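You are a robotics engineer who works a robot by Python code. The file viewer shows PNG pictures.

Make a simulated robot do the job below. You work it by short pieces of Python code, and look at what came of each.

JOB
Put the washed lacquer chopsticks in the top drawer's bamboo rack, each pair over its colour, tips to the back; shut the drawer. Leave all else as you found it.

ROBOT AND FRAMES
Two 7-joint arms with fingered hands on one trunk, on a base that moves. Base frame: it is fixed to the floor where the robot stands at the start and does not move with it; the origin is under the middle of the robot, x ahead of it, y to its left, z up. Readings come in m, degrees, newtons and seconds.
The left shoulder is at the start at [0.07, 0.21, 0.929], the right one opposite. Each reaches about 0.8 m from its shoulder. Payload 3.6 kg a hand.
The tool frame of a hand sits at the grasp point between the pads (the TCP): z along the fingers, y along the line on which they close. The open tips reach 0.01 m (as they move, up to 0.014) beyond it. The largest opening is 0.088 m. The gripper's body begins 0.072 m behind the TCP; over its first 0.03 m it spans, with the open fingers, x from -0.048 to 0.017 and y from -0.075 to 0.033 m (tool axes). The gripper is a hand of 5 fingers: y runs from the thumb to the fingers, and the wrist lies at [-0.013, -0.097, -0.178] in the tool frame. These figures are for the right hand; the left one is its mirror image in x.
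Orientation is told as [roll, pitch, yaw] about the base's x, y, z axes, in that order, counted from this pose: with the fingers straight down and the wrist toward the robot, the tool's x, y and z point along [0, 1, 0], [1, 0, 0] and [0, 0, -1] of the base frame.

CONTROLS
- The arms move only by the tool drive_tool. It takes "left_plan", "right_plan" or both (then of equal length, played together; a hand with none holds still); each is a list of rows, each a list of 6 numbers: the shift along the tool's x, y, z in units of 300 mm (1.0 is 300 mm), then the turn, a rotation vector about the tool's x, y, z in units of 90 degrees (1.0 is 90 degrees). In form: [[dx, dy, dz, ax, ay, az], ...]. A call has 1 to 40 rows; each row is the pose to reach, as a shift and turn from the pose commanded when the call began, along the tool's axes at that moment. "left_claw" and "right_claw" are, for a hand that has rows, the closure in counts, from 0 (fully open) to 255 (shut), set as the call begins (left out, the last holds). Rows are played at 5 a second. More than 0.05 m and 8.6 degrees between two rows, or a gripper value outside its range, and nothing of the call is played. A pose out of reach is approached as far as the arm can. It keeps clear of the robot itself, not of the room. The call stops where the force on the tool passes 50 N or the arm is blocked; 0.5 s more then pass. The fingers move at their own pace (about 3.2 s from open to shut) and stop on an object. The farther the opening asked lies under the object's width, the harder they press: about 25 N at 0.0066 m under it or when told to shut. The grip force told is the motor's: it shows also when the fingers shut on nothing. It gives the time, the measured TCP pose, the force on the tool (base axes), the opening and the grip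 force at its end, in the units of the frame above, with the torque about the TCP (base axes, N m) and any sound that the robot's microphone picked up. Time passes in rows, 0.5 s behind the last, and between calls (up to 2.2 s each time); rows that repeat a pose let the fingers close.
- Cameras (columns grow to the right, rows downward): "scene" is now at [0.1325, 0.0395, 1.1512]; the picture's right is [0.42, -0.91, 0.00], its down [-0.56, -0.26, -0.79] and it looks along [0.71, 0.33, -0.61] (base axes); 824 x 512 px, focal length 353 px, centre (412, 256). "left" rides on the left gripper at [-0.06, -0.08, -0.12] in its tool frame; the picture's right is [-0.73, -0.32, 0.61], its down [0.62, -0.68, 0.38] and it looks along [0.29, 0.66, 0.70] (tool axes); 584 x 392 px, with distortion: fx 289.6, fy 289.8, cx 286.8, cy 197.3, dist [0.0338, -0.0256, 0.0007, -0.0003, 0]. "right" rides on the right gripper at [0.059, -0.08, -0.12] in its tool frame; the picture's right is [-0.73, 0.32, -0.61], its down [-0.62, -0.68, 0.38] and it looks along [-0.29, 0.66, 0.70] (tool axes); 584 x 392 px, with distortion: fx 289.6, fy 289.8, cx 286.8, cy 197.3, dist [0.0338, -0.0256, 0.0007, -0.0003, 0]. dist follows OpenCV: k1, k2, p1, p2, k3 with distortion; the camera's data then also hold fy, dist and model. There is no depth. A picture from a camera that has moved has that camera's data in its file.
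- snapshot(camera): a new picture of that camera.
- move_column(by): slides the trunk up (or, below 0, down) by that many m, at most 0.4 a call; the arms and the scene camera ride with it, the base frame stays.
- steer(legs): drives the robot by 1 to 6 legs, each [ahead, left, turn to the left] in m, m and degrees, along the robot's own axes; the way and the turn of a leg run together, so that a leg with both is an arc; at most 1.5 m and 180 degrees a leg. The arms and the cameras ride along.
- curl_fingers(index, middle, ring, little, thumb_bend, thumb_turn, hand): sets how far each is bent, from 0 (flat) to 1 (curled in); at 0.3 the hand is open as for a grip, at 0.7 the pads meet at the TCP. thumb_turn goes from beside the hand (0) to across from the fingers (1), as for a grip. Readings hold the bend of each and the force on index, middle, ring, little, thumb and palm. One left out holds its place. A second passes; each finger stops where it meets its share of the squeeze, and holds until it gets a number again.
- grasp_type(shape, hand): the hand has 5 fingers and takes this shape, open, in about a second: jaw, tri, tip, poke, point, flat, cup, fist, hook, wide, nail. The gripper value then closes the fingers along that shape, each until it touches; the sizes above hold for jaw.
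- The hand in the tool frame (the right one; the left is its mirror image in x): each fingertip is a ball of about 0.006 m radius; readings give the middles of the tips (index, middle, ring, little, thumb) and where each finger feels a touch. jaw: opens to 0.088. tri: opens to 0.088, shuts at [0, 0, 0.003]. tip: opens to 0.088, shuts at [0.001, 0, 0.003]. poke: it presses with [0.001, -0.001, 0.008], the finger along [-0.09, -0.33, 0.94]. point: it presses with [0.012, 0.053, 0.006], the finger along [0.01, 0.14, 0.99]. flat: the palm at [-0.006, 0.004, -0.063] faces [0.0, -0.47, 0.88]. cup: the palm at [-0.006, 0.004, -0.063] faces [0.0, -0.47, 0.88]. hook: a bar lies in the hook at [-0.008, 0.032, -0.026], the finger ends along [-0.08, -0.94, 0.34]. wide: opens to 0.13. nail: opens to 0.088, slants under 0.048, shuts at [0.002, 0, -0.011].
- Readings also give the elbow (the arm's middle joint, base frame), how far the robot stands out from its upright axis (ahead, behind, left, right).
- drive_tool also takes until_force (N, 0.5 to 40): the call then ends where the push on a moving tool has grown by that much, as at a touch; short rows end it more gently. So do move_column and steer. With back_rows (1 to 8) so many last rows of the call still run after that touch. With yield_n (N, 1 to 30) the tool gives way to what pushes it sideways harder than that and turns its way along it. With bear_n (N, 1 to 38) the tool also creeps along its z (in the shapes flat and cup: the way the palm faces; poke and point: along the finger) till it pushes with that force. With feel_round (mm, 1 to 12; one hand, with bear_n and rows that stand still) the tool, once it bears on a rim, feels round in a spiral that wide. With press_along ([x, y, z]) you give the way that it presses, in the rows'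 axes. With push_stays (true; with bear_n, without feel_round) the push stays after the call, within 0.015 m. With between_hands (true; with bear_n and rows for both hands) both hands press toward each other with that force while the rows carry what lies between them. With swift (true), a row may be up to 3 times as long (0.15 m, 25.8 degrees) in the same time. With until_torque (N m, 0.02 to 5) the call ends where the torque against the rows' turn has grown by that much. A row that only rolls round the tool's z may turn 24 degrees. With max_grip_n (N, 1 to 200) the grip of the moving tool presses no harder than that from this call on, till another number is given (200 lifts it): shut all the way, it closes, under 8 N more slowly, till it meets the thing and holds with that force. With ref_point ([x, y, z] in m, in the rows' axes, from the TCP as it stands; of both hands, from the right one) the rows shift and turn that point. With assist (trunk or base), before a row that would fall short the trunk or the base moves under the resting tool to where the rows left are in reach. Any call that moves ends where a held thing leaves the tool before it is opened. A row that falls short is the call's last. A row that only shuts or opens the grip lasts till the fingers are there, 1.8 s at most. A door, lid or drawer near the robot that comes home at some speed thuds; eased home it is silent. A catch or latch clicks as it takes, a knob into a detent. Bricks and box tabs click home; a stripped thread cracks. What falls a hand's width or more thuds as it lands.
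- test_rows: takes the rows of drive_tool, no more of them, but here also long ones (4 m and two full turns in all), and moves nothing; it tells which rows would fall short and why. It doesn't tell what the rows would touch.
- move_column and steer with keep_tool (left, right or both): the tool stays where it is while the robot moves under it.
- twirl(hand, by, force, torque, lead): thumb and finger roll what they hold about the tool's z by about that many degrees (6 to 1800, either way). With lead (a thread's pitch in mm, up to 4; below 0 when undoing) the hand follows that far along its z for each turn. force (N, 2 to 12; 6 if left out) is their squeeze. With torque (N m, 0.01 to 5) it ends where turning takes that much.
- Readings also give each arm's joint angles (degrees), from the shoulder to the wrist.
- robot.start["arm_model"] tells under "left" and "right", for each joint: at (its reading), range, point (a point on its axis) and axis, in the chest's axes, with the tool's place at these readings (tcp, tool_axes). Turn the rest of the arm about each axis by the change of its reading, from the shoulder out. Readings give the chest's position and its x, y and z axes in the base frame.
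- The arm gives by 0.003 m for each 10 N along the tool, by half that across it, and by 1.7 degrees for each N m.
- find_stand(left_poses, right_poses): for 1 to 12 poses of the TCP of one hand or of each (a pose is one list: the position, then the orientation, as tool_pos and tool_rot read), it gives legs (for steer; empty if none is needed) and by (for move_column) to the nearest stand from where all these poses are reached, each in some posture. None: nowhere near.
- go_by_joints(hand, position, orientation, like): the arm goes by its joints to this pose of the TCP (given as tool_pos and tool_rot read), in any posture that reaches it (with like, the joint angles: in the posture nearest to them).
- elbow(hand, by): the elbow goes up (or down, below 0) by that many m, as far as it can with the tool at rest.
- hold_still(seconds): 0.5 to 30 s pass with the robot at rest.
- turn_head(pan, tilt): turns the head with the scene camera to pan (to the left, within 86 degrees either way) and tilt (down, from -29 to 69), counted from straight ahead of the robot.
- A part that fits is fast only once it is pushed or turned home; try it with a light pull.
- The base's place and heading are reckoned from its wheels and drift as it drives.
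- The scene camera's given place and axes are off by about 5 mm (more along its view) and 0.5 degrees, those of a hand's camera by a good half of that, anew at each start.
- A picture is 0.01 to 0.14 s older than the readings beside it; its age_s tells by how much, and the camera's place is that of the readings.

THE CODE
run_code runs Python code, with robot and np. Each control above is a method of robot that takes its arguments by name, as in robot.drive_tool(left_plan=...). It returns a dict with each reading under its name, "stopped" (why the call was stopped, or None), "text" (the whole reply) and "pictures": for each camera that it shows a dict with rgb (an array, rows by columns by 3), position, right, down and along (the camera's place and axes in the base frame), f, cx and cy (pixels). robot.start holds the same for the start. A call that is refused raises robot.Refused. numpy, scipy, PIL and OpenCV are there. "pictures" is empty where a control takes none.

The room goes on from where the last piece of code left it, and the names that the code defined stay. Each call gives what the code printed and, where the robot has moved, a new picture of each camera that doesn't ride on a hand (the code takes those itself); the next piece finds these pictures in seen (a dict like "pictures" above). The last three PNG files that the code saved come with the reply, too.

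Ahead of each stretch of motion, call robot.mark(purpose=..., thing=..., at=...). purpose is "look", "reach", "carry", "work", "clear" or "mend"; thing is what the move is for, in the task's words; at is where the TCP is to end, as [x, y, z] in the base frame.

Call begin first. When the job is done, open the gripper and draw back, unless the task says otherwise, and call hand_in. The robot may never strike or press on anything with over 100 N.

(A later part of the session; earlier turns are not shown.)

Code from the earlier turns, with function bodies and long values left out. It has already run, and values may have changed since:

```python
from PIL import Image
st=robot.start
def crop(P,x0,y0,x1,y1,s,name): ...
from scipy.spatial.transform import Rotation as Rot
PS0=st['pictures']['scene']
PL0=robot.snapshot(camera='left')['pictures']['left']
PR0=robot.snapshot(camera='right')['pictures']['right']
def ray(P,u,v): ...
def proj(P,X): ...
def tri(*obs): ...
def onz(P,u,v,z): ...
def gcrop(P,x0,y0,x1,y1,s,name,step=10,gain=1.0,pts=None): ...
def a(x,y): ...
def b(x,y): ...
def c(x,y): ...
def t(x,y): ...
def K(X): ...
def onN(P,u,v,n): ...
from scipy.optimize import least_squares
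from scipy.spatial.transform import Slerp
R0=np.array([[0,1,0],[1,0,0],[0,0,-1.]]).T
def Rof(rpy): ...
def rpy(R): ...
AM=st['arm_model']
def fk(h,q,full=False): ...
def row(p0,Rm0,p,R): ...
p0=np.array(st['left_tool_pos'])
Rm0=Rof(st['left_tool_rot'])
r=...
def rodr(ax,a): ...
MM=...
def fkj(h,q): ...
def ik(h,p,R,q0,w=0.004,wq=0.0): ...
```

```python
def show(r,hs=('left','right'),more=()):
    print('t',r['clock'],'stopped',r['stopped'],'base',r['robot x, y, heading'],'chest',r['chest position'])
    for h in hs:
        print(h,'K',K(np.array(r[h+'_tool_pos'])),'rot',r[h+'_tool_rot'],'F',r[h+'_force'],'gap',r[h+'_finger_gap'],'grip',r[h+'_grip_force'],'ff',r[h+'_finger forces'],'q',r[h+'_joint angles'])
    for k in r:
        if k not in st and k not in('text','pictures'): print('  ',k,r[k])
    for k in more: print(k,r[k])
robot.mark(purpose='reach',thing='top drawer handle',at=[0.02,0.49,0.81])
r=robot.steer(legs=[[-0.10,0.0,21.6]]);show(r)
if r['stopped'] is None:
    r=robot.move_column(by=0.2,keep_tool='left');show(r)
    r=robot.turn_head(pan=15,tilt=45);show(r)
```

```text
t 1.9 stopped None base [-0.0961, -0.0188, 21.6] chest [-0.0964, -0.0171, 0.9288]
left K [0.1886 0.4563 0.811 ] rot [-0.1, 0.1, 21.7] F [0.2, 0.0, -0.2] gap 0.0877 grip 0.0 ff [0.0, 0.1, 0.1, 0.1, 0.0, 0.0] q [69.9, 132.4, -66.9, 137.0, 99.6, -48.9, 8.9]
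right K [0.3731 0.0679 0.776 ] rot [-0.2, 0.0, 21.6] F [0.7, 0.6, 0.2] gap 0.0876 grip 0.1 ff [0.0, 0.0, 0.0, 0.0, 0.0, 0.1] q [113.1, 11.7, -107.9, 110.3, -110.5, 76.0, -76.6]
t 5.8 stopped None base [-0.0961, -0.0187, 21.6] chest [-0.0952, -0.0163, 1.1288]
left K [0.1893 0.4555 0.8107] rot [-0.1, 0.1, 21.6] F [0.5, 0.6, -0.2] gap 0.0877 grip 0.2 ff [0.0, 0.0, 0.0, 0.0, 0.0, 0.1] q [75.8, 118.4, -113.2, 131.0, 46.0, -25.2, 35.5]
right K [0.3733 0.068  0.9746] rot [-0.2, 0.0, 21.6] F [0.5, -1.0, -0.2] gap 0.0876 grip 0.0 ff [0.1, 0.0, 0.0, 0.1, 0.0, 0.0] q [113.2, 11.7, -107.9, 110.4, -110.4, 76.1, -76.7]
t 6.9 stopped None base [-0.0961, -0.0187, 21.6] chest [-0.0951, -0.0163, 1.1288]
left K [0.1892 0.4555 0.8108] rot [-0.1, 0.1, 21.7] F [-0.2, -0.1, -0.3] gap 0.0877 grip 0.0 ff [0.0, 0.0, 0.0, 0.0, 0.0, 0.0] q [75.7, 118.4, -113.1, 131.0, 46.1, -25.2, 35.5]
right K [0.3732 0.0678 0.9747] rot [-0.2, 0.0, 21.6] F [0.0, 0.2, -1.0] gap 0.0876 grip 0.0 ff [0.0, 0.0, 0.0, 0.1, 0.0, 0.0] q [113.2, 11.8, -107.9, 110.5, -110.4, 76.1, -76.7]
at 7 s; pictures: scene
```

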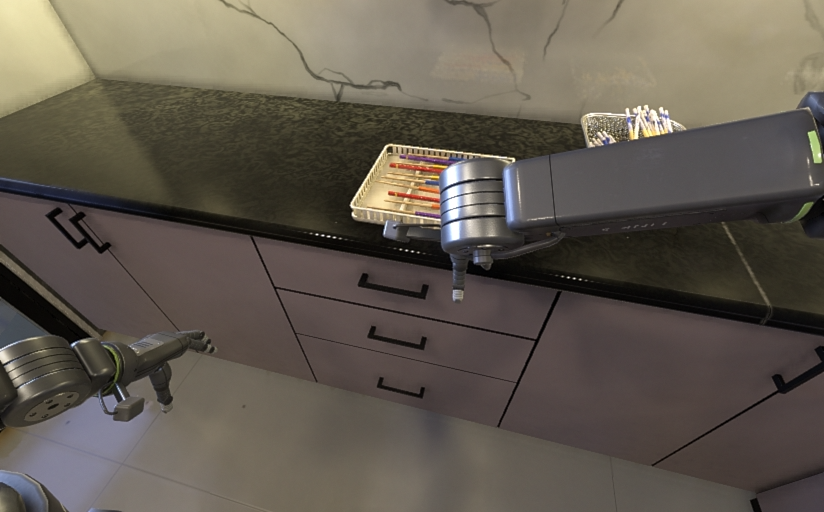

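```python
TH=21.6;th=np.radians(TH);N=np.array([np.cos(th),np.sin(th),0]);Lf=np.array([-np.sin(th),np.cos(th),0]);Z=np.array([0,0,1.])
KM=np.array([N,Lf,Z])
def K(X): return np.array(X)@KM.T
def W(k): return np.array(k)@KM
def RK(ro,pi,ya): return Rof([ro,pi,ya+TH])
PS1=seen['scene']
LAST={'r':r}
def cur(h): r=LAST['r'];return np.array(r[h+'_tool_pos']),Rof(r[h+'_tool_rot'])
def dense(p0,R0_,wps,blend=0.03,n=400):
    # wps: list of (pos world,R); corners rounded
    Ps=[p0]+[np.array(w[0]) for w in wps];Rs=[R0_]+[w[1] for w in wps]
    seg=[max(np.linalg.norm(Ps[i+1]-Ps[i]),Rot.from_matrix(Rs[i+1]@Rs[i].T).magnitude()*0.333,1e-5) for i in range(len(wps))]
    s=np.r_[0,np.cumsum(seg)];sl=Slerp(s,Rot.from_matrix(Rs));S=np.linspace(0,s[-1],n);Ps=np.array(Ps)
    lin=lambda x:np.stack([np.interp(x,s,Ps[:,j]) for j in range(3)],-1)
    P=lin(S)
    for i in range(1,len(wps)):
        bl=blend[i-1] if hasattr(blend,'__len__') else blend
        bl=min(bl,seg[i-1]/2,seg[i]/2)
        if bl<=0: continue
        m=np.abs(S-s[i])<bl;u=((S[m]-s[i]+bl)/(2*bl))[:,None]
        P[m]=(1-u)**2*lin(s[i]-bl)+2*u*(1-u)*Ps[i]+u**2*lin(s[i]+bl)
    return S,P,sl
def timing(L,vmax,acc,vend=None,n=None):
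    # steps per row with ramps
    dec=vend or acc
    for m in range(1,200):
        v=np.array([min(vmax,acc*(i+1),dec*(m-i)) for i in range(m)])
        if v.sum()>=L and (n is None or m>=n): break
    return np.cumsum(v)/v.sum()*L
def poses(h,wps,vmax=0.04,acc=0.012,dec=None,blend=0.03,n=None,start=None):
    p0,Rm=start or cur(h);S,P,sl=dense(p0,Rm,wps,blend)
    ss=np.minimum(timing(S[-1],vmax,acc,dec,n),S[-1])
    return [(np.array([np.interp(x,S,P[:,j]) for j in range(3)]),sl(x).as_matrix()) for x in ss]
def rows(h,ps,start=None):
    p0,Rm=start or cur(h);return [[float(x) for x in row(p0,Rm,p,R)] for p,R in ps]
def do(r,hs=('left','right'),more=()):
    LAST['r']=r;show(r,hs,more);return r
robot.mark(purpose='reach',thing='top drawer handle',at=list(W([0.49,0.22,0.74])))
r=do(robot.grasp_type(shape='hook',hand='left'),('left',),('left_fingertips','left_bend'))
PL=robot.snapshot(camera='left')['pictures']['left'];Image.fromarray(PL['rgb']).save('left.png')
PS=robot.snapshot(camera='scene')['pictures']['scene'];gcrop(PS,60,300,260,440,5,'a.png',gain=1.6,step=20)
H=[[0.377,0.4663,0.7464],[0.434,0.3223,0.7495],[0.3468,0.4541,0.7443],[0.4027,0.309,0.7495]]
gcrop(PS,340,255,450,320,8,'b.png',gain=2,pts=proj(PS,H))
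```

```text
t 8.5 stopped None base [-0.0961, -0.0187, 21.6] chest [-0.0951, -0.0163, 1.1288]
left K [0.1916 0.4545 0.8109] rot [-0.1, 0.1, 21.7] F [-0.4, 0.1, 0.6] gap 0.0401 grip 0.0 ff [0.0, 0.0, 0.1, 0.1, 0.0, 0.1] q [75.7, 118.4, -113.1, 131.0, 46.1, -25.2, 35.5]
left_fingertips [[-0.0066, 0.0293, -0.0119], [0.0086, 0.0344, -0.007], [0.0244, 0.0284, -0.0111], [0.0396, 0.0192, -0.0233], [-0.0415, 0.0417, -0.0361]]
left_bend [0.57, 0.49, 0.55, 0.63, 0.78, 0.16]
at 8 s; pictures: scene, left.png, a.png, b.png
```

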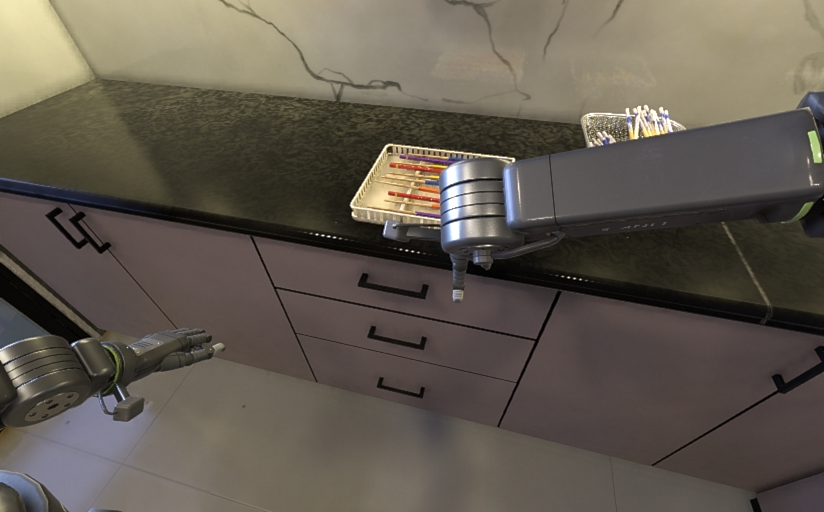

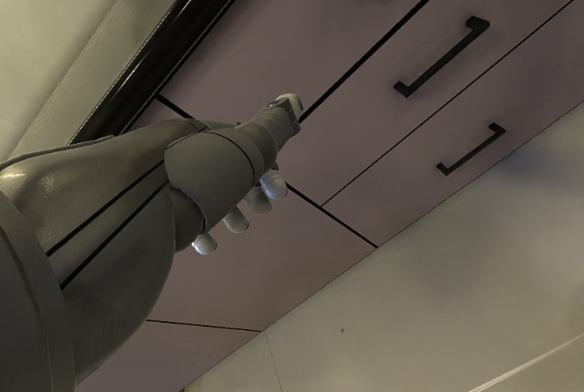

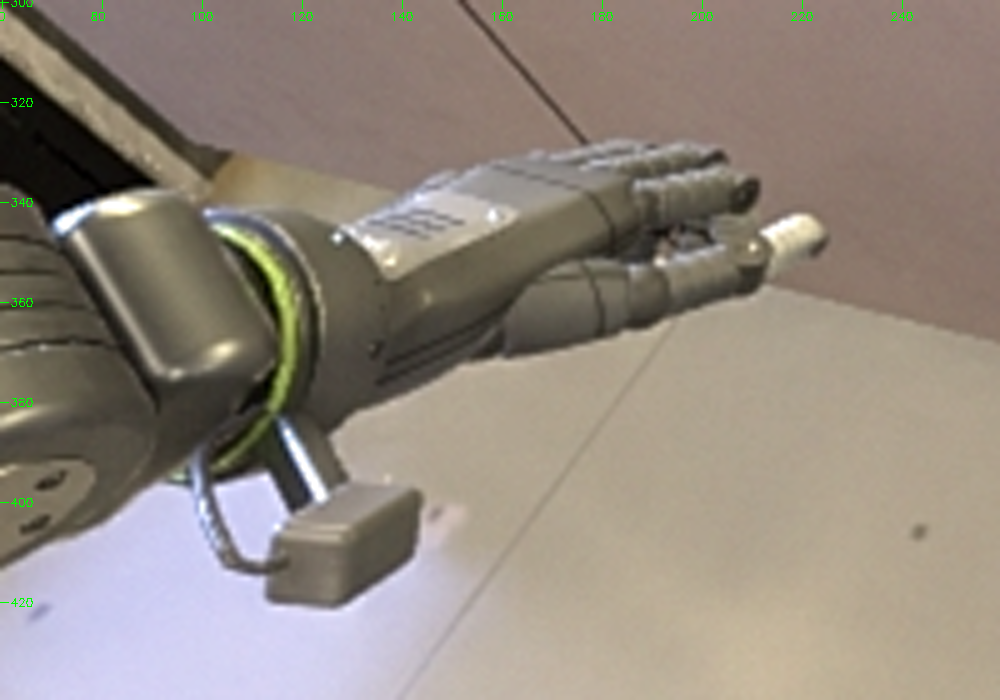

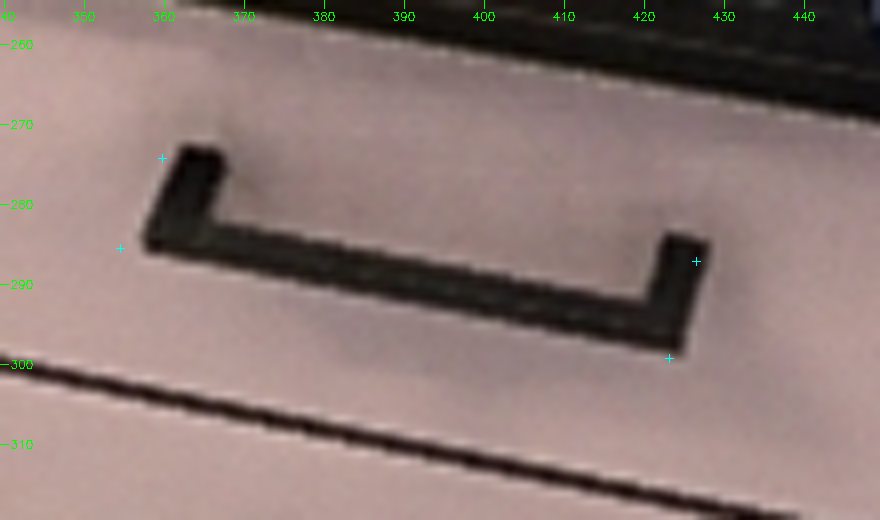

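```python
r=robot.snapshot(camera='left');print(r.keys());print(r.get('left_fingertips'),r.get('left_bend'))
Rh=RK(0,-60,0);hb=np.array([0.008,0.032,-0.026])
bar=np.array([0.493,0.215,0.743])
pre=W(bar+[-0.04,0,0.03])-Rh@hb
pl=poses('left',[(pre,Rh)]);pr=poses('right',[(W([0.33,-0.22,1.0]),RK(0,-10,10))],n=len(pl))
print(len(pl),len(pr))
print(robot.test_rows(left_plan=rows('left',pl),right_plan=rows('right',pr))['text'])
pl2=pl+[(W(bar+[-d,0,0])-Rh@hb,Rh) for d in np.arange(0,0.41,0.04)]
print(robot.test_rows(left_plan=rows('left',pl2))['text'])
```

```text
dict_keys(['stopped', 'text', 'taken', 'pictures'])
None None
12 12
every row is in reach
left fingertips at the last pose, as now bent (base frame): [[0.356, 0.356, 0.764], [0.357, 0.374, 0.766], [0.344, 0.385, 0.763], [0.326, 0.395, 0.761], [0.355, 0.319, 0.786]]
right fingertips at the last pose, as now bent (base frame): [[0.427, -0.054, 1.007], [0.435, -0.065, 1.006], [0.442, -0.078, 1.009], [0.445, -0.091, 1.025], [0.346, -0.11, 0.991]]
every row is in reach
left fingertips at the last pose, as now bent (base frame): [[0.021, 0.224, 0.733], [0.022, 0.242, 0.735], [0.009, 0.253, 0.733], [-0.009, 0.263, 0.731], [0.02, 0.187, 0.756]]
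at 8 s; pictures: scene
```

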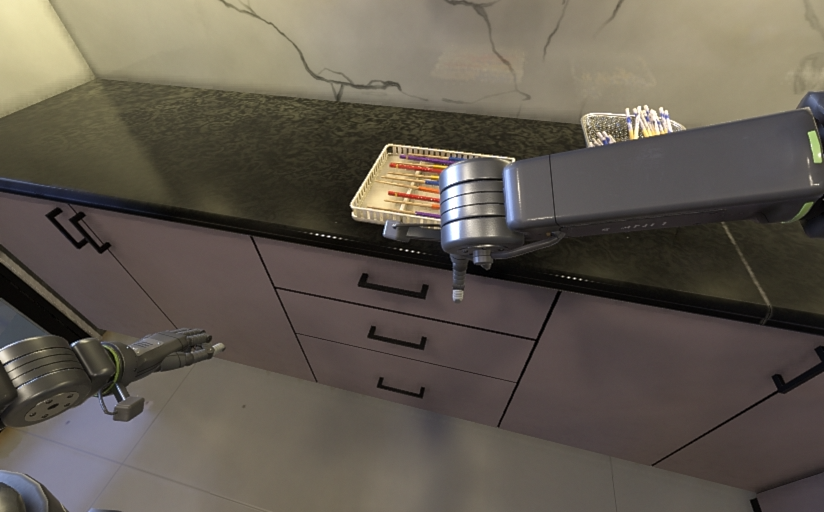

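```python
r=do(robot.drive_tool(left_plan=rows('left',pl),right_plan=rows('right',pr)),more=('left_fingertips','left_bend','left_elbow','right_elbow','stands out'))
print(r['pictures'].keys(),K(pre))
def snap(c): return robot.snapshot(camera=c)['pictures'][c]
PL2=snap('left');PS2=snap('scene');PR2=snap('right');r2=r
gcrop(PL2,0,0,584,392,2,'left.png',step=40,gain=1.6,pts=proj(PL2,H))
gcrop(PS2,300,230,480,380,6,'a.png',gain=2,pts=proj(PS2,H))
gcrop(PR2,0,0,584,392,2,'right.png',step=40,gain=1.6,pts=proj(PR2,H))
```

```text
t 12.4 stopped None base [-0.0961, -0.0188, 21.6] chest [-0.0938, -0.0179, 1.1295]
left K [0.4585 0.2087 0.7333] rot [0.6, -59.9, 21.1] F [-0.3, 0.0, 0.5] gap 0.0401 grip 0.1 ff [0.1, 0.0, 0.1, 0.1, 0.1, 0.1] q [38.4, 40.2, -94.1, 84.7, -67.1, -71.7, 132.5]
right K [ 0.3301 -0.2214  1.0015] rot [0.0, -9.8, 31.5] F [0.1, -1.0, 0.1] gap 0.0876 grip 0.1 ff [0.1, 0.0, 0.1, 0.0, 0.1, 0.0] q [127.3, 82.3, -121.0, 143.5, -121.8, 62.0, -119.6]
   left joints allow a turn about the tool's z of [130.0, -150.0]
   right joints allow a turn about the tool's z of [0.0, -30.0]
left_fingertips [[-0.0067, 0.0281, -0.0134], [0.009, 0.0304, -0.008], [0.0245, 0.0255, -0.0134], [0.0383, 0.0179, -0.0262], [-0.0411, 0.0414, -0.0354]]
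left_bend [0.59, 0.52, 0.58, 0.68, 0.75, 0.14]
left_elbow [-0.0271, 0.4217, 0.9294]
right_elbow [0.2148, -0.4458, 1.1572]
stands out [0.576, 0.267, 0.454, 0.578]
dict_keys([]) [0.4595 0.207  0.7323]
at 12 s; pictures: scene, left.png, a.png, right.png
```

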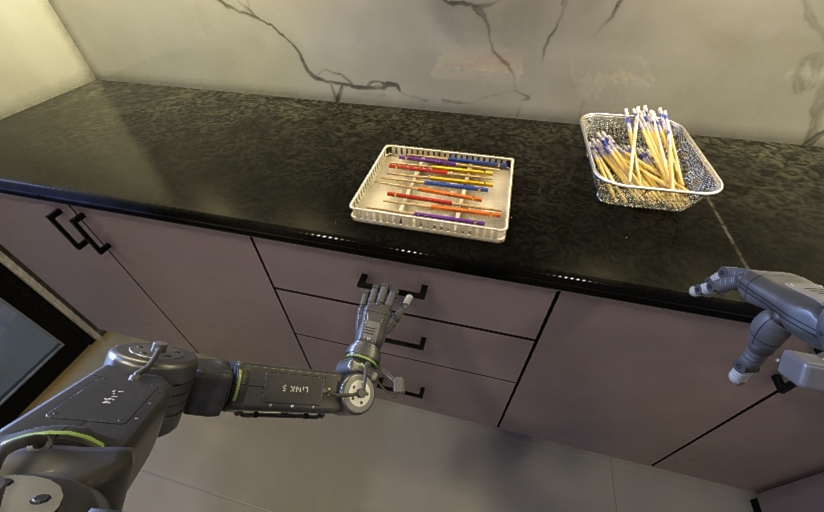

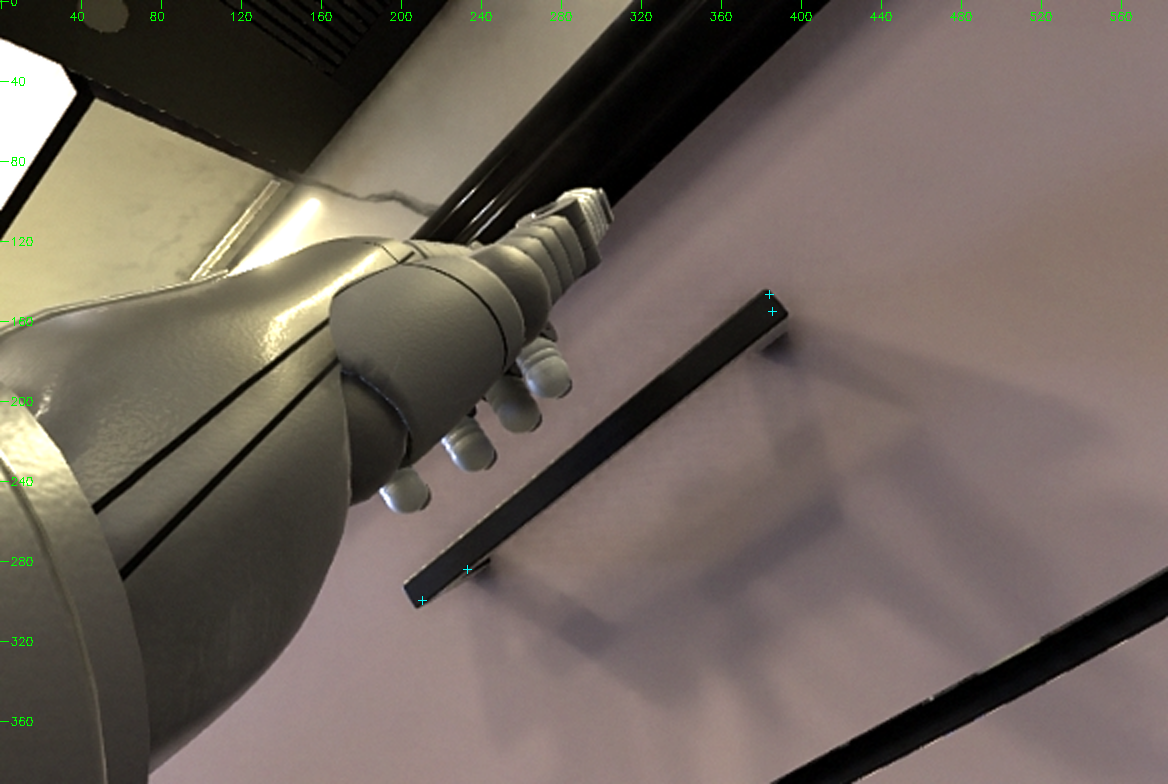

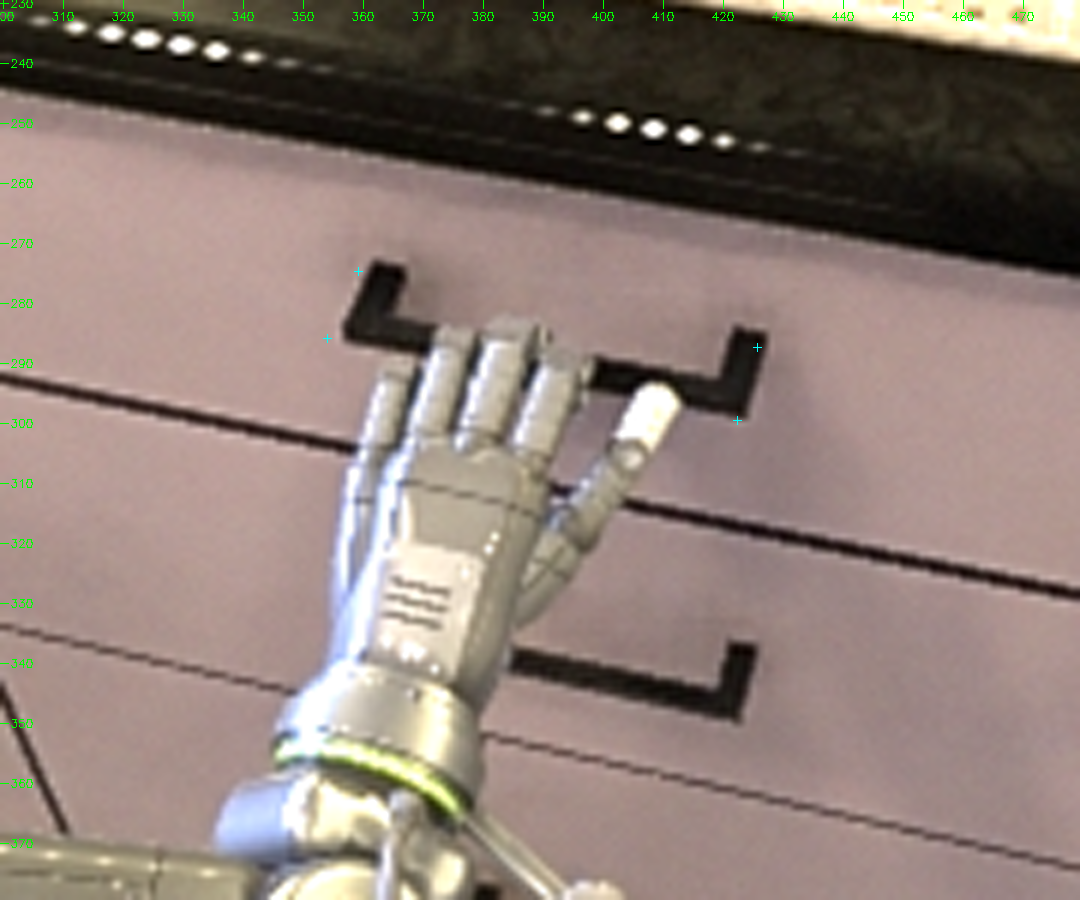

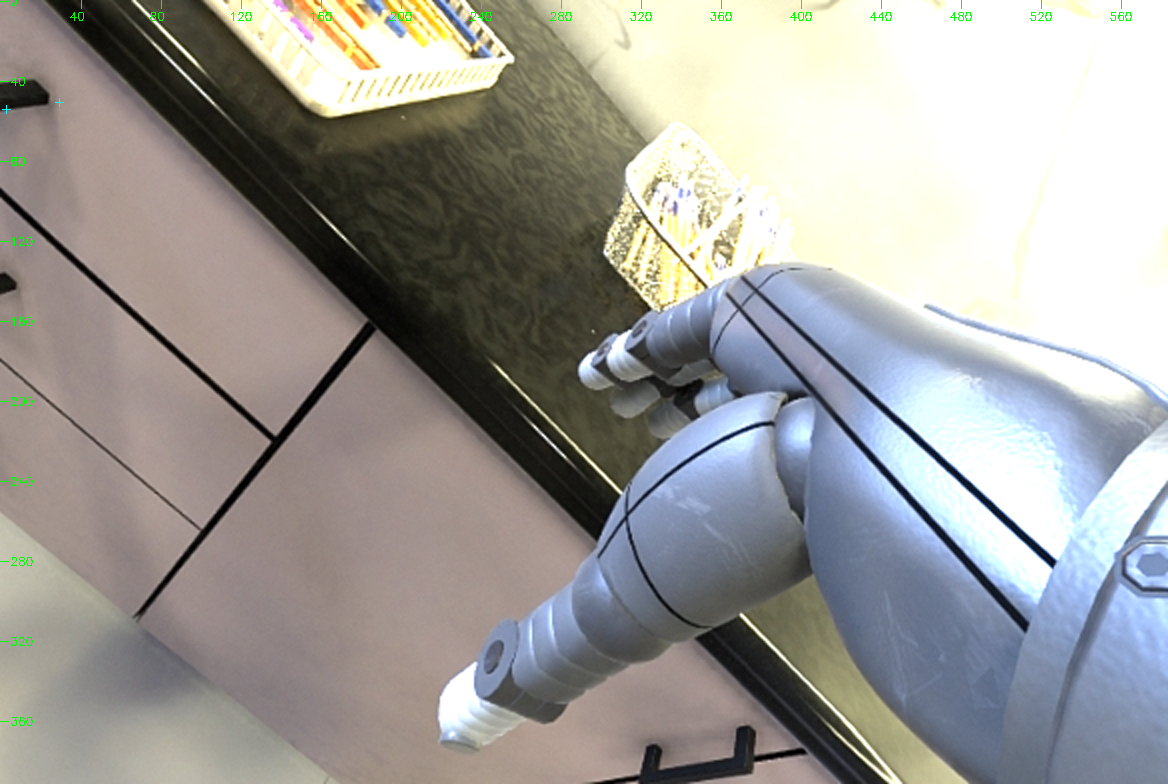

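```python
def tipsW(r,h): return np.array(r[h+'_tool_pos'])+np.array(r[h+'_fingertips'])@Rof(r[h+'_tool_rot']).T
gcrop(PL2,180,80,410,320,5,'left.png',step=20,gain=1.8,pts=proj(PL2,tipsW(r2,'left')))
gcrop(PS2,670,250,824,400,6,'a.png',gain=1.3,pts=proj(PS2,tipsW(r2,'right')))
gcrop(PS2,330,260,450,340,8,'b.png',gain=1.3,pts=proj(PS2,tipsW(r2,'left')))
print(K(tipsW(r2,'left')))
```

```text
[[0.461  0.2018 0.7643]
 [0.4668 0.2175 0.7637]
 [0.4597 0.233  0.7622]
 [0.4448 0.2468 0.7621]
 [0.4487 0.1673 0.7867]]
at 12 s; pictures: left.png, a.png, b.png
```

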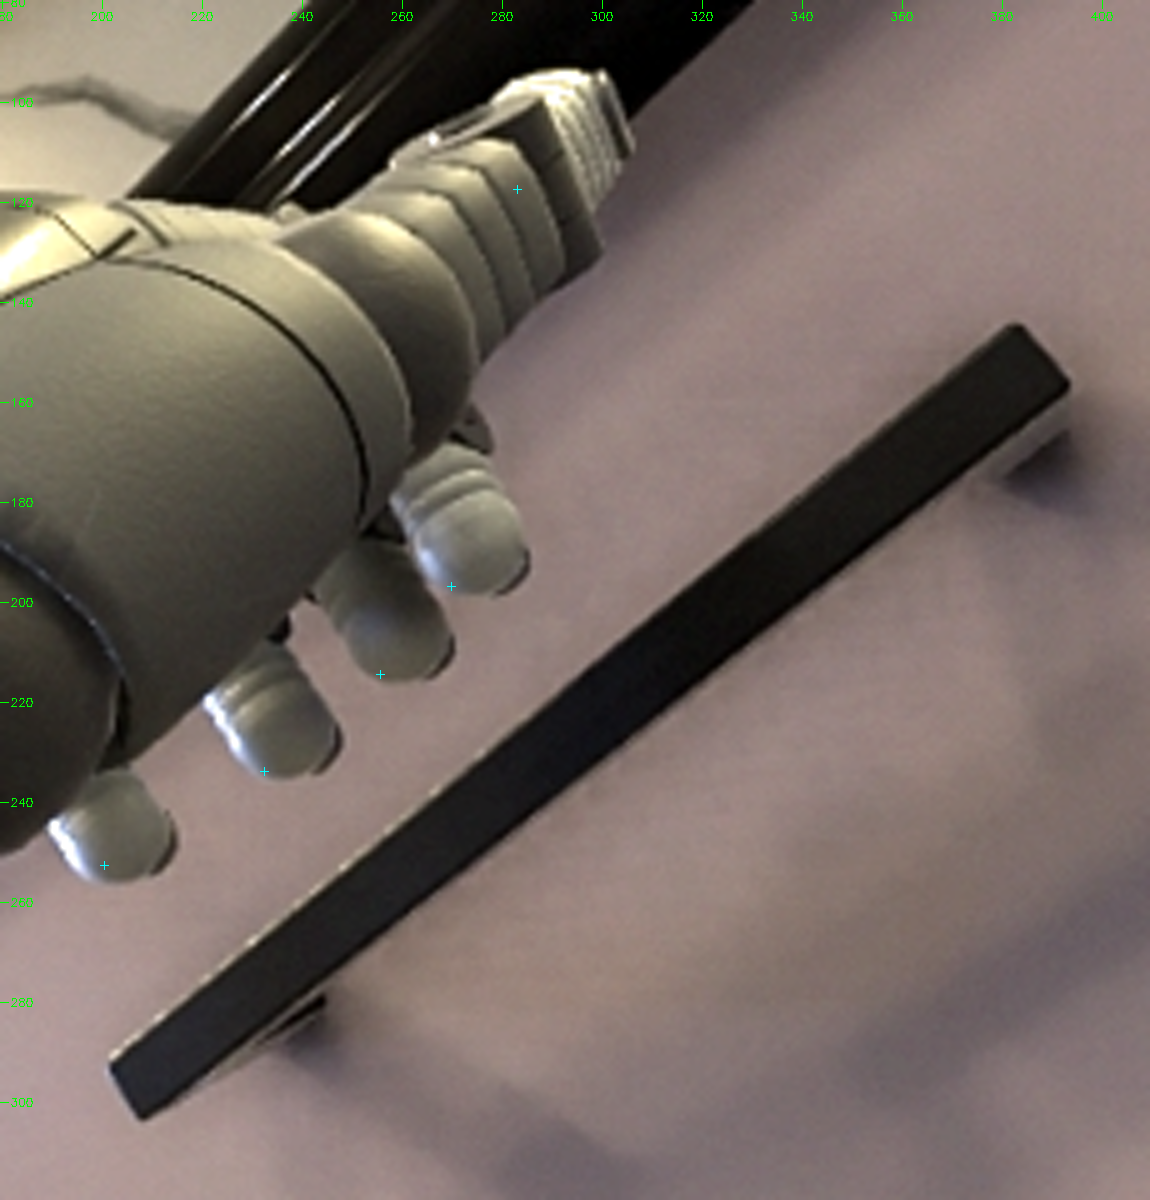

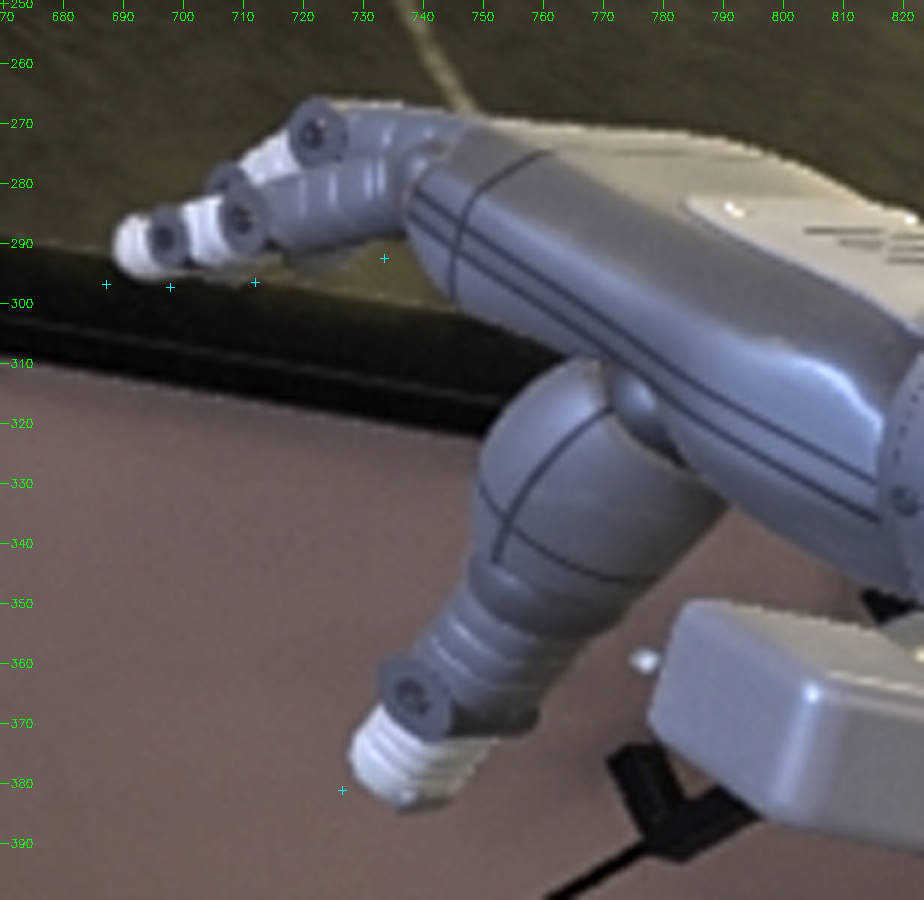

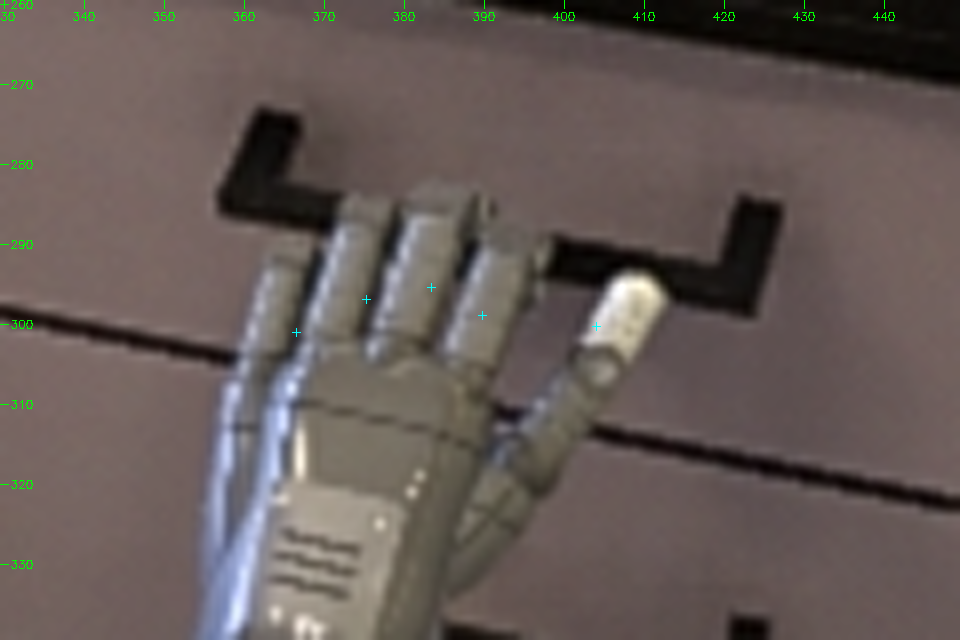

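```python
def montage(items,name,cols=2):
    ims=[]
    for it in items:
        P,x0,y0,x1,y1,s=it[:6];gcrop(P,x0,y0,x1,y1,s,'/tmp/_t.bmp',step=10 if s>=5 else 20,gain=it[6] if len(it)>6 else 1.3,pts=it[7] if len(it)>7 else None);ims.append(np.array(Image.open('/tmp/_t.bmp')))
    h=max(i.shape[0] for i in ims);w=max(i.shape[1] for i in ims);rws=(len(ims)+cols-1)//cols
    M=np.zeros((h*rws,w*cols,3),np.uint8)
    for k,i in enumerate(ims): M[k//cols*h:k//cols*h+i.shape[0],k%cols*w:k%cols*w+i.shape[1]]=i
    Image.fromarray(M).save(name)
tl=tipsW(st,'left');tr=tipsW(st,'right')
montage([(PL0,240,155,300,215,8,1.8,proj(PL0,tl)),(PL0,310,320,370,380,8,1.8,proj(PL0,tl)),(PR0,280,165,340,225,8,1.8,proj(PR0,tr)),(PR0,205,325,265,385,8,1.5,proj(PR0,tr))],'a.png')
montage([(PS0,195,270,235,310,10,1.5,proj(PS0,tl)),(PS0,130,320,170,360,10,1.5,proj(PS0,tl)),(PS0,490,335,530,375,10,1.5,proj(PS0,tr)),(PS0,465,335,505,375,10,1.5),(PS0,452,398,492,438,10,1.8),(PS0,442,460,482,500,10,1.8)],'b.png',3)
montage([(PS2,515,320,555,360,10,1.8),(PS2,497,362,537,402,10,1.8),(PS2,480,406,520,446,10,1.8),(PR2,117,200,157,240,10,1.5),(PR2,82,245,122,285,10,1.5),(PR2,48,288,88,328,10,1.5),(PR2,0,25,40,65,10,1.5),(PR2,0,120,40,160,10,1.5),(PS2,395,325,435,365,10,1.8)],'c.png',3)
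```

```text
at 12 s; pictures: a.png, b.png, c.png
```

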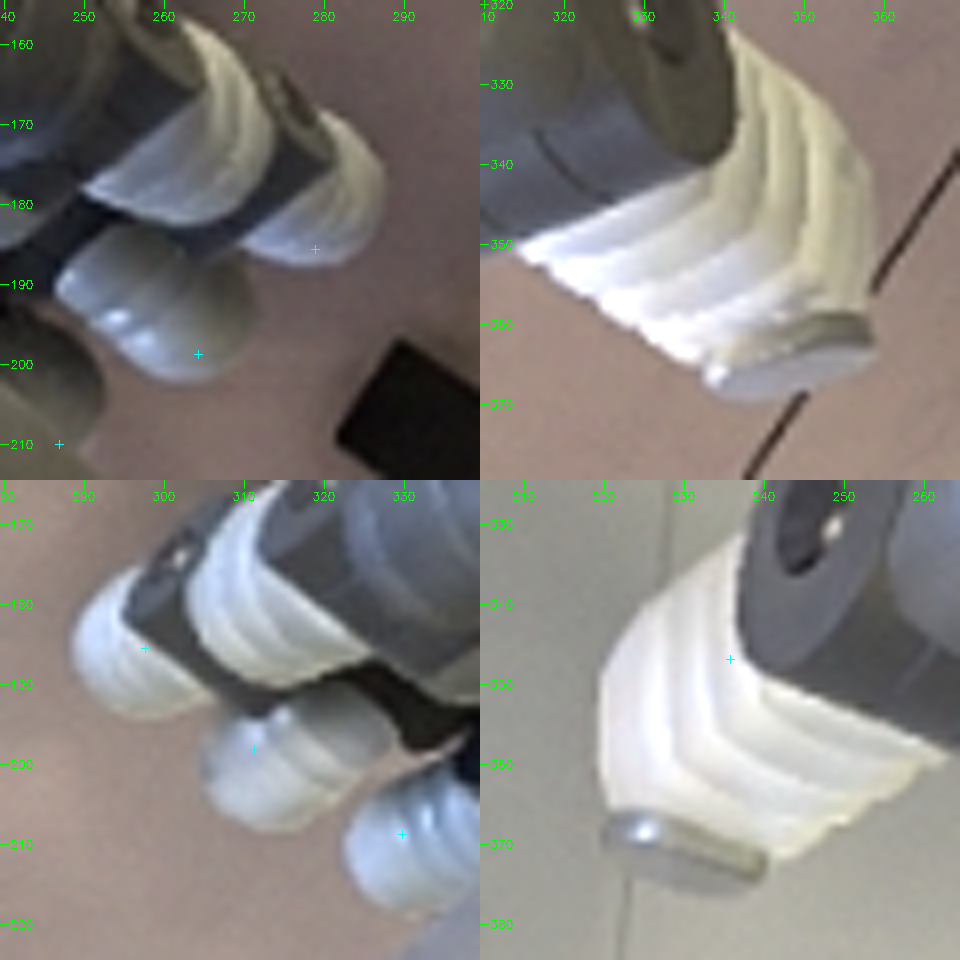

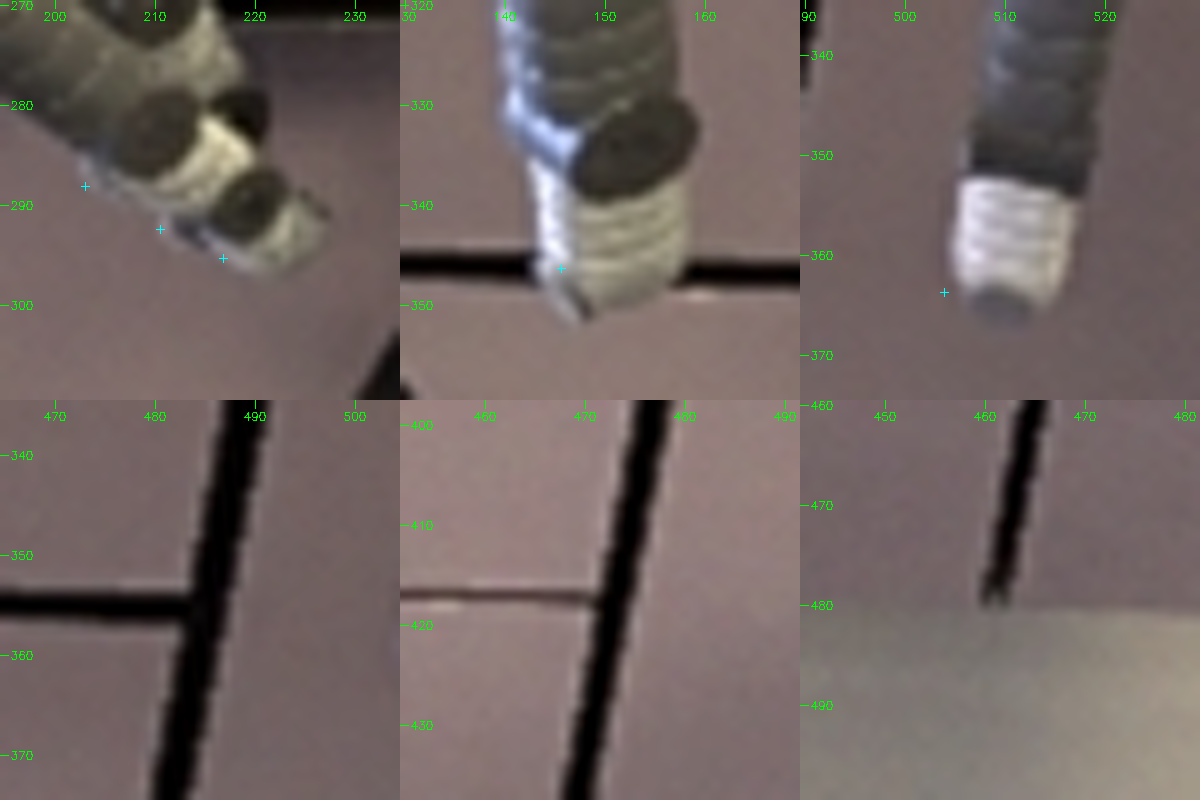

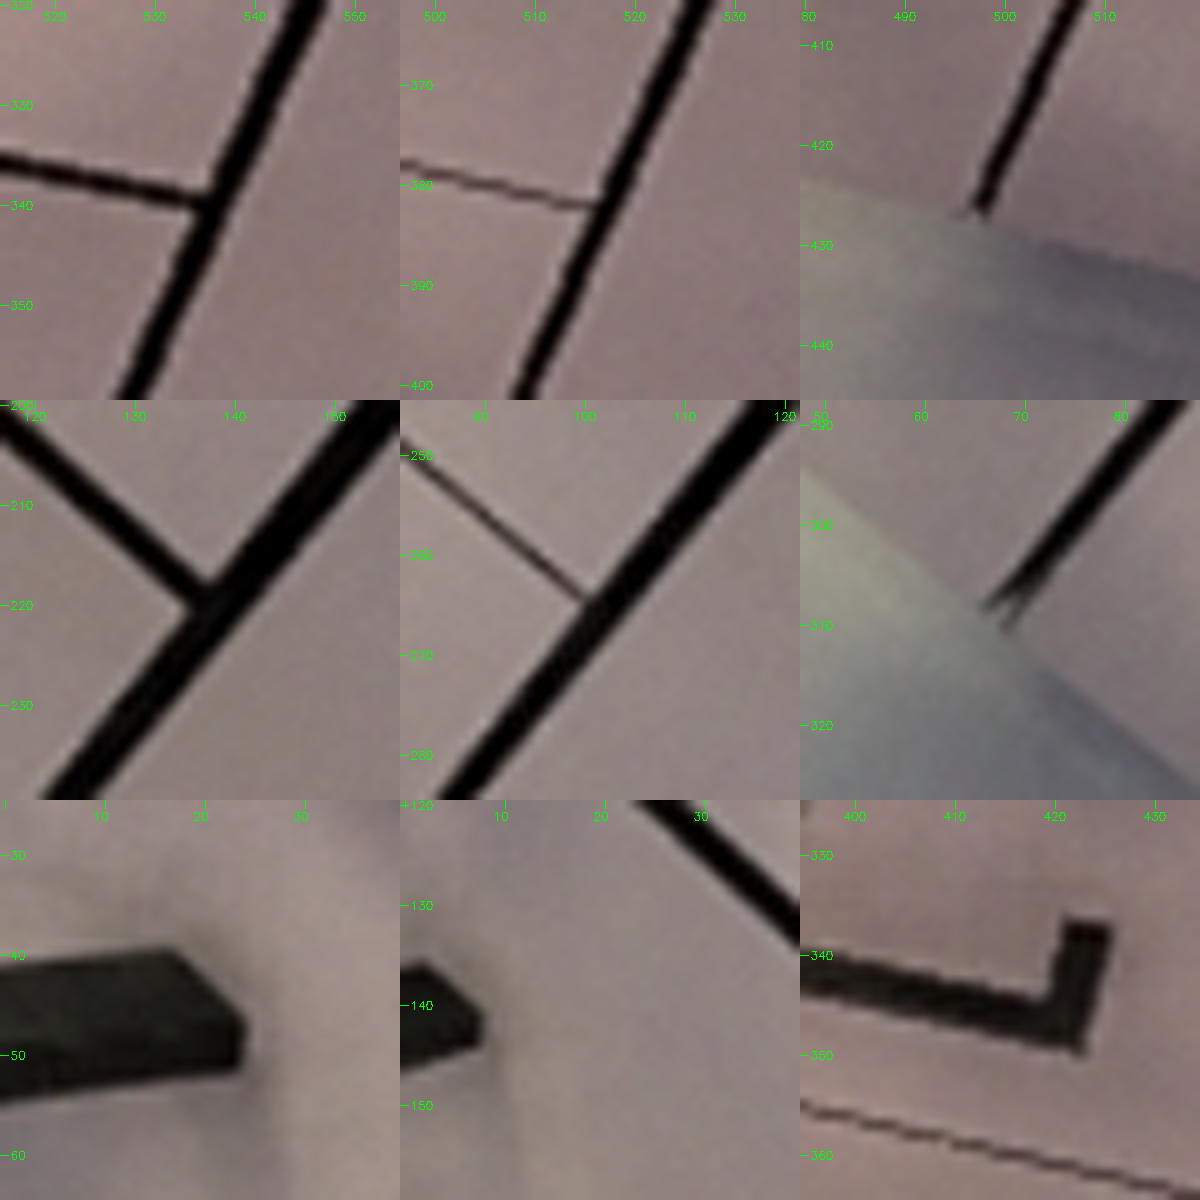

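```python
V={'S0':(PS0,'scene',0),'L0':(PL0,'left',0),'R0':(PR0,'right',0),'S2':(PS2,'scene',1),'L2':(PL2,'left',1),'R2':(PR2,'right',1)}
def cv_(name,x0,y0,s): return lambda x,y,sg=0.7:(name,x0+x/s-.5,y0+y/s-.5,sg)
a=cv_('S0',210,280,6);b=cv_('L0',270,40,4);c=cv_('R0',60,0,3);l2=cv_('L2',180,80,5);s2=cv_('S2',330,260,8);t=cv_('S0',190,120,6);b2=cv_('L0',50,0,4)
OBS={'tLb':[a(153,127),b(48,678),s2(258,107)],'tRb':[a(724,141),b(433,92),s2(783,203),('R2',24.3,46.3,.7)],
'tLfb':[a(108,243),b(168,765),l2(141,1122),s2(222,213)],'tRfb':[a(697,259),b(586,131),l2(1073,384),s2(755,318)],
'tLft':[a(99,222),b(143,750),l2(107,1066)],'tRft':[a(695,238,1.2),b(572,101),l2(1016,320)],
'mLb':[a(362,583),b(427,897)],'mRb':[a(822,596),b(672,529),('S2',425.7,337,.7),('R2',8,141,.7)],'mLfb':[a(330,692),b(519,963)],'mRfb':[a(807,706),b(778,575),('S2',423,350,.7)],
'lLb':[a(548,995),b(652,1028)],'lRb':[a(912,1009),b(814,787)],
'j1':[('S0',485.3,355.3,.7),c(345,653),('S2',535.6,340.2,.7),('R2',137.7,220.2,.7)],
'j2':[('S0',473,417.4,.7),c(193,802),('S2',517,382.5,.7),('R2',101.5,265.7,.7)],
'j3':[('S0',460.8,480.2,.8),c(99,897,1),('S2',497,427.2,.8),('R2',66.8,309.3,.8)],
'red':[t(466,240,1.2),b2(160,320,1.2)],'pur':[t(554,185,1.2),b2(167,272,1.2)]}
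t2=tipsW(r2,'left');t2r=tipsW(r2,'right')
KN=[(t2[0],l2(477,543,2.5)),(t2[1],l2(403,632,2.5)),(t2[2],l2(288,727,2.5)),(t2[3],l2(120,830,2.5)),(tl[0],('L0',279,179,2)),(tl[1],('L0',262.7,193.5,2)),
(tr[0],('R0',297.5,185.3,2)),(tr[1],('R0',313.3,199.8,2)),(tr[2],('R0',331,209.7,2)),
(tl[0],('S0',222,292.2,1.2)),(tl[4],('S0',150.7,344,1.5)),(tr[4],('S0',510.6,360,1.5)),(t2r[0],('S2',694,290.5,1.5)),(t2r[4],('S2',736,376.5,2)),(t2[4],('S2',408.7,297,1.2))]
def corr(P,c6,drift=None):
    Rm=np.array([P['right'],P['down'],P['along']]).T
    U,_,Vt=np.linalg.svd(Rm);Rm=U@Vt
    pos=np.array(P['position'])+Rm@c6[:3];Rm=Rm@Rot.from_rotvec(c6[3:6]).as_matrix()
    if drift is not None:
        D=rodr([0,0,1],drift[2]);pos=D@pos+[drift[0],drift[1],0];Rm=D@Rm
    Q=dict(P);Q.update(position=pos,right=Rm[:,0],down=Rm[:,1],along=Rm[:,2]);return Q
CAMS=['scene','left','right']
def BA(ref,verbose=True):
    stands=sorted({v[2] for v in V.values()}-{ref});names=list(OBS);vn=list(V)
    X0=np.array([tri(*[(V[o[0]][0],o[1],o[2]) for o in OBS[k]])[0] for k in names])
    ns=len(stands);nv=len(vn)
    def un(x):
        C=dict(zip(CAMS,x[:18].reshape(3,6)));D=dict(zip(stands,x[18:18+3*ns].reshape(-1,3)));E=dict(zip(vn,x[18+3*ns:18+3*ns+6*nv].reshape(-1,6)));return C,D,E,x[18+3*ns+6*nv:].reshape(-1,3)
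    sg=np.r_[[.005,.005,.008],[np.radians(.5)]*3,([.003,.003,.004]+[np.radians(.3)]*3)*2,[.004,.004,np.radians(.4)]*ns,([.0004]*3+[np.radians(.07)]*3)*nv]
    by={k:[] for k in V}
    for i,k in enumerate(names):
        for o in OBS[k]: by[o[0]].append((i,o))
    for j,(Xk,o) in enumerate(KN): by[o[0]].append((len(names)+j,o))
    XK=np.array([k[0] for k in KN])
    def f(x):
        C,D,E,X=un(x);res=[];XA=np.vstack([X,XK])
        for k,(P,cn,sd) in V.items():
            if not by[k]: continue
            Q=corr(P,C[cn]+E[k],D.get(sd));O=np.array([o[1:] for i,o in by[k]])
            res.append(((proj(Q,XA[[i for i,o in by[k]]])-O[:,:2])/O[:,2:3]).ravel())
        return np.r_[np.concatenate(res),x[:len(sg)]/sg]
    s=least_squares(f,np.r_[np.zeros(len(sg)),X0.ravel()],x_scale=0.003,loss='soft_l1',f_scale=2,max_nfev=30)
    C,D,E,X=un(s.x);sd=np.sqrt(np.diag(np.linalg.inv(s.jac.T@s.jac)))
    if verbose:
        print('rms',np.sqrt(np.mean(s.fun**2)),'max',np.abs(s.fun).max())
        for i,k in enumerate(C): print(k,C[k][:3]*1000,np.degrees(C[k][3:]),'sd',sd[6*i:6*i+3]*1000,np.degrees(sd[6*i+3:6*i+6]))
        print({k:(v[:2]*1000,np.degrees(v[2])) for k,v in D.items()})
    return C,D,dict(zip(names,X))
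CAL,DR,XP=BA(1)
for k in XP: print(k,K(XP[k]))
```

```text
rms 0.366640789645763 max 1.658068383931905
scene [-5.1143  2.0254  0.7902] [-0.2983 -0.3139  0.4033] sd [2.583  1.6943 1.286 ] [0.1723 0.2025 0.1443]
left [-1.8894  4.9742  4.2742] [-0.0254 -0.1053 -0.1007] sd [0.9115 0.9101 1.333 ] [0.2095 0.2091 0.2158]
right [-1.4947 -0.8076  2.8078] [-0.1149 -0.1434 -0.0822] sd [1.2201 1.4308 2.163 ] [0.1963 0.1848 0.1674]
{0: (array([ 1.3264, -2.7397]), np.float64(0.07048553994301981))}
tLb [0.5151 0.2969 0.7508]
tRb [0.5195 0.146  0.7489]
tLfb [0.4831 0.2968 0.7406]
tRfb [0.4861 0.1451 0.74  ]
tLft [0.483  0.2966 0.7495]
tRft [0.4859 0.1451 0.7491]
mLb [0.5176 0.2977 0.5371]
mRb [0.5207 0.1462 0.5372]
mLfb [0.4841 0.2979 0.5278]
mRfb [0.4872 0.1454 0.5281]
lLb [0.5192 0.2987 0.2357]
lRb [0.5224 0.1469 0.2344]
j1 [ 0.5225 -0.1101  0.6285]
j2 [ 0.5219 -0.1103  0.4129]
j3 [ 0.5237 -0.1119  0.0692]
red [0.7527 0.3023 0.8835]
pur [0.7991 0.291  0.8835]
at 12 s; pictures: none, as the robot has not moved
```

```python
TH=22.6;th=np.radians(TH);N=np.array([np.cos(th),np.sin(th),0]);Lf=np.array([-np.sin(th),np.cos(th),0]);KM=np.array([N,Lf,Z])
for k in ('tLb','tRb','tLft','tRft','j1'): print(k,K(XP[k]))
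r=do(robot.curl_fingers(little=0.92,hand='left'),('left',));T=K(tipsW(r,'left'));print(T)
nf=(K(XP['tLft'])[0]+K(XP['tRft'])[0])/2
dn=nf+0.009+0.0072-(T[0,0]+T[2,0])/2;print(dn)
p,Rc=cur('left');Rh=RK(0,-62,-1.5)
tipm=np.array(r['left_fingertips'])[[0,2]].mean(0);tw=p+Rc@tipm
w1=tw+N*dn-Rh@tipm;w2=w1-Z*0.026
pl=poses('left',[(w1,Rh),(w2,Rh)],vmax=0.008,acc=0.004,blend=0.006)
r=do(robot.drive_tool(left_plan=rows('left',pl),until_force=6),('left',));print(K(tipsW(r,'left')))
PL=snap('left');gcrop(PL,100,40,500,340,3,'left.png',step=40,gain=1.8)
```

```text
tLb [0.5202 0.2879 0.7508]
tRb [0.522  0.1369 0.7489]
tLft [0.4881 0.2881 0.7495]
tRft [0.4883 0.1366 0.7491]
j1 [ 0.5205 -0.1192  0.6285]
t 13.9 stopped None base [-0.0961, -0.0187, 21.6] chest [-0.0938, -0.0179, 1.1295]
left K [0.4619 0.2008 0.7334] rot [0.6, -59.9, 21.1] F [-0.2, 0.9, 0.4] gap 0.0266 grip 0.1 ff [0.0, 0.0, 0.1, 0.0, 0.0, 0.0] q [38.4, 40.2, -94.1, 84.7, -67.1, -71.7, 132.4]
   left_mean force [0.06, 0.12, 0.01]
   right_mean force [-0.11, 0.02, -0.05]
[[0.4643 0.1939 0.7644]
 [0.4704 0.2095 0.7638]
 [0.4635 0.2251 0.7623]
 [0.4269 0.2351 0.746 ]
 [0.4514 0.1596 0.7868]]
0.04046376047916411
t 17.1 stopped None base [-0.0961, -0.0187, 21.6] chest [-0.0936, -0.0179, 1.1293]
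left K [0.503  0.1987 0.7073] rot [-0.8, -62.2, 21.6] F [0.1, 0.4, 0.3] gap 0.0265 grip 0.1 ff [0.2, 0.1, 0.1, 0.0, 0.0, 0.1] q [36.9, 31.7, -89.7, 66.4, -74.2, -66.8, 142.7]
   left joints allow a turn about the tool's z of [260.0, -170.0]
[[0.504  0.1921 0.7384]
 [0.5103 0.2077 0.7379]
 [0.5037 0.2233 0.7359]
 [0.4583 0.2307 0.7165]
 [0.4898 0.1583 0.7607]]
at 17 s; pictures: scene, left.png
```

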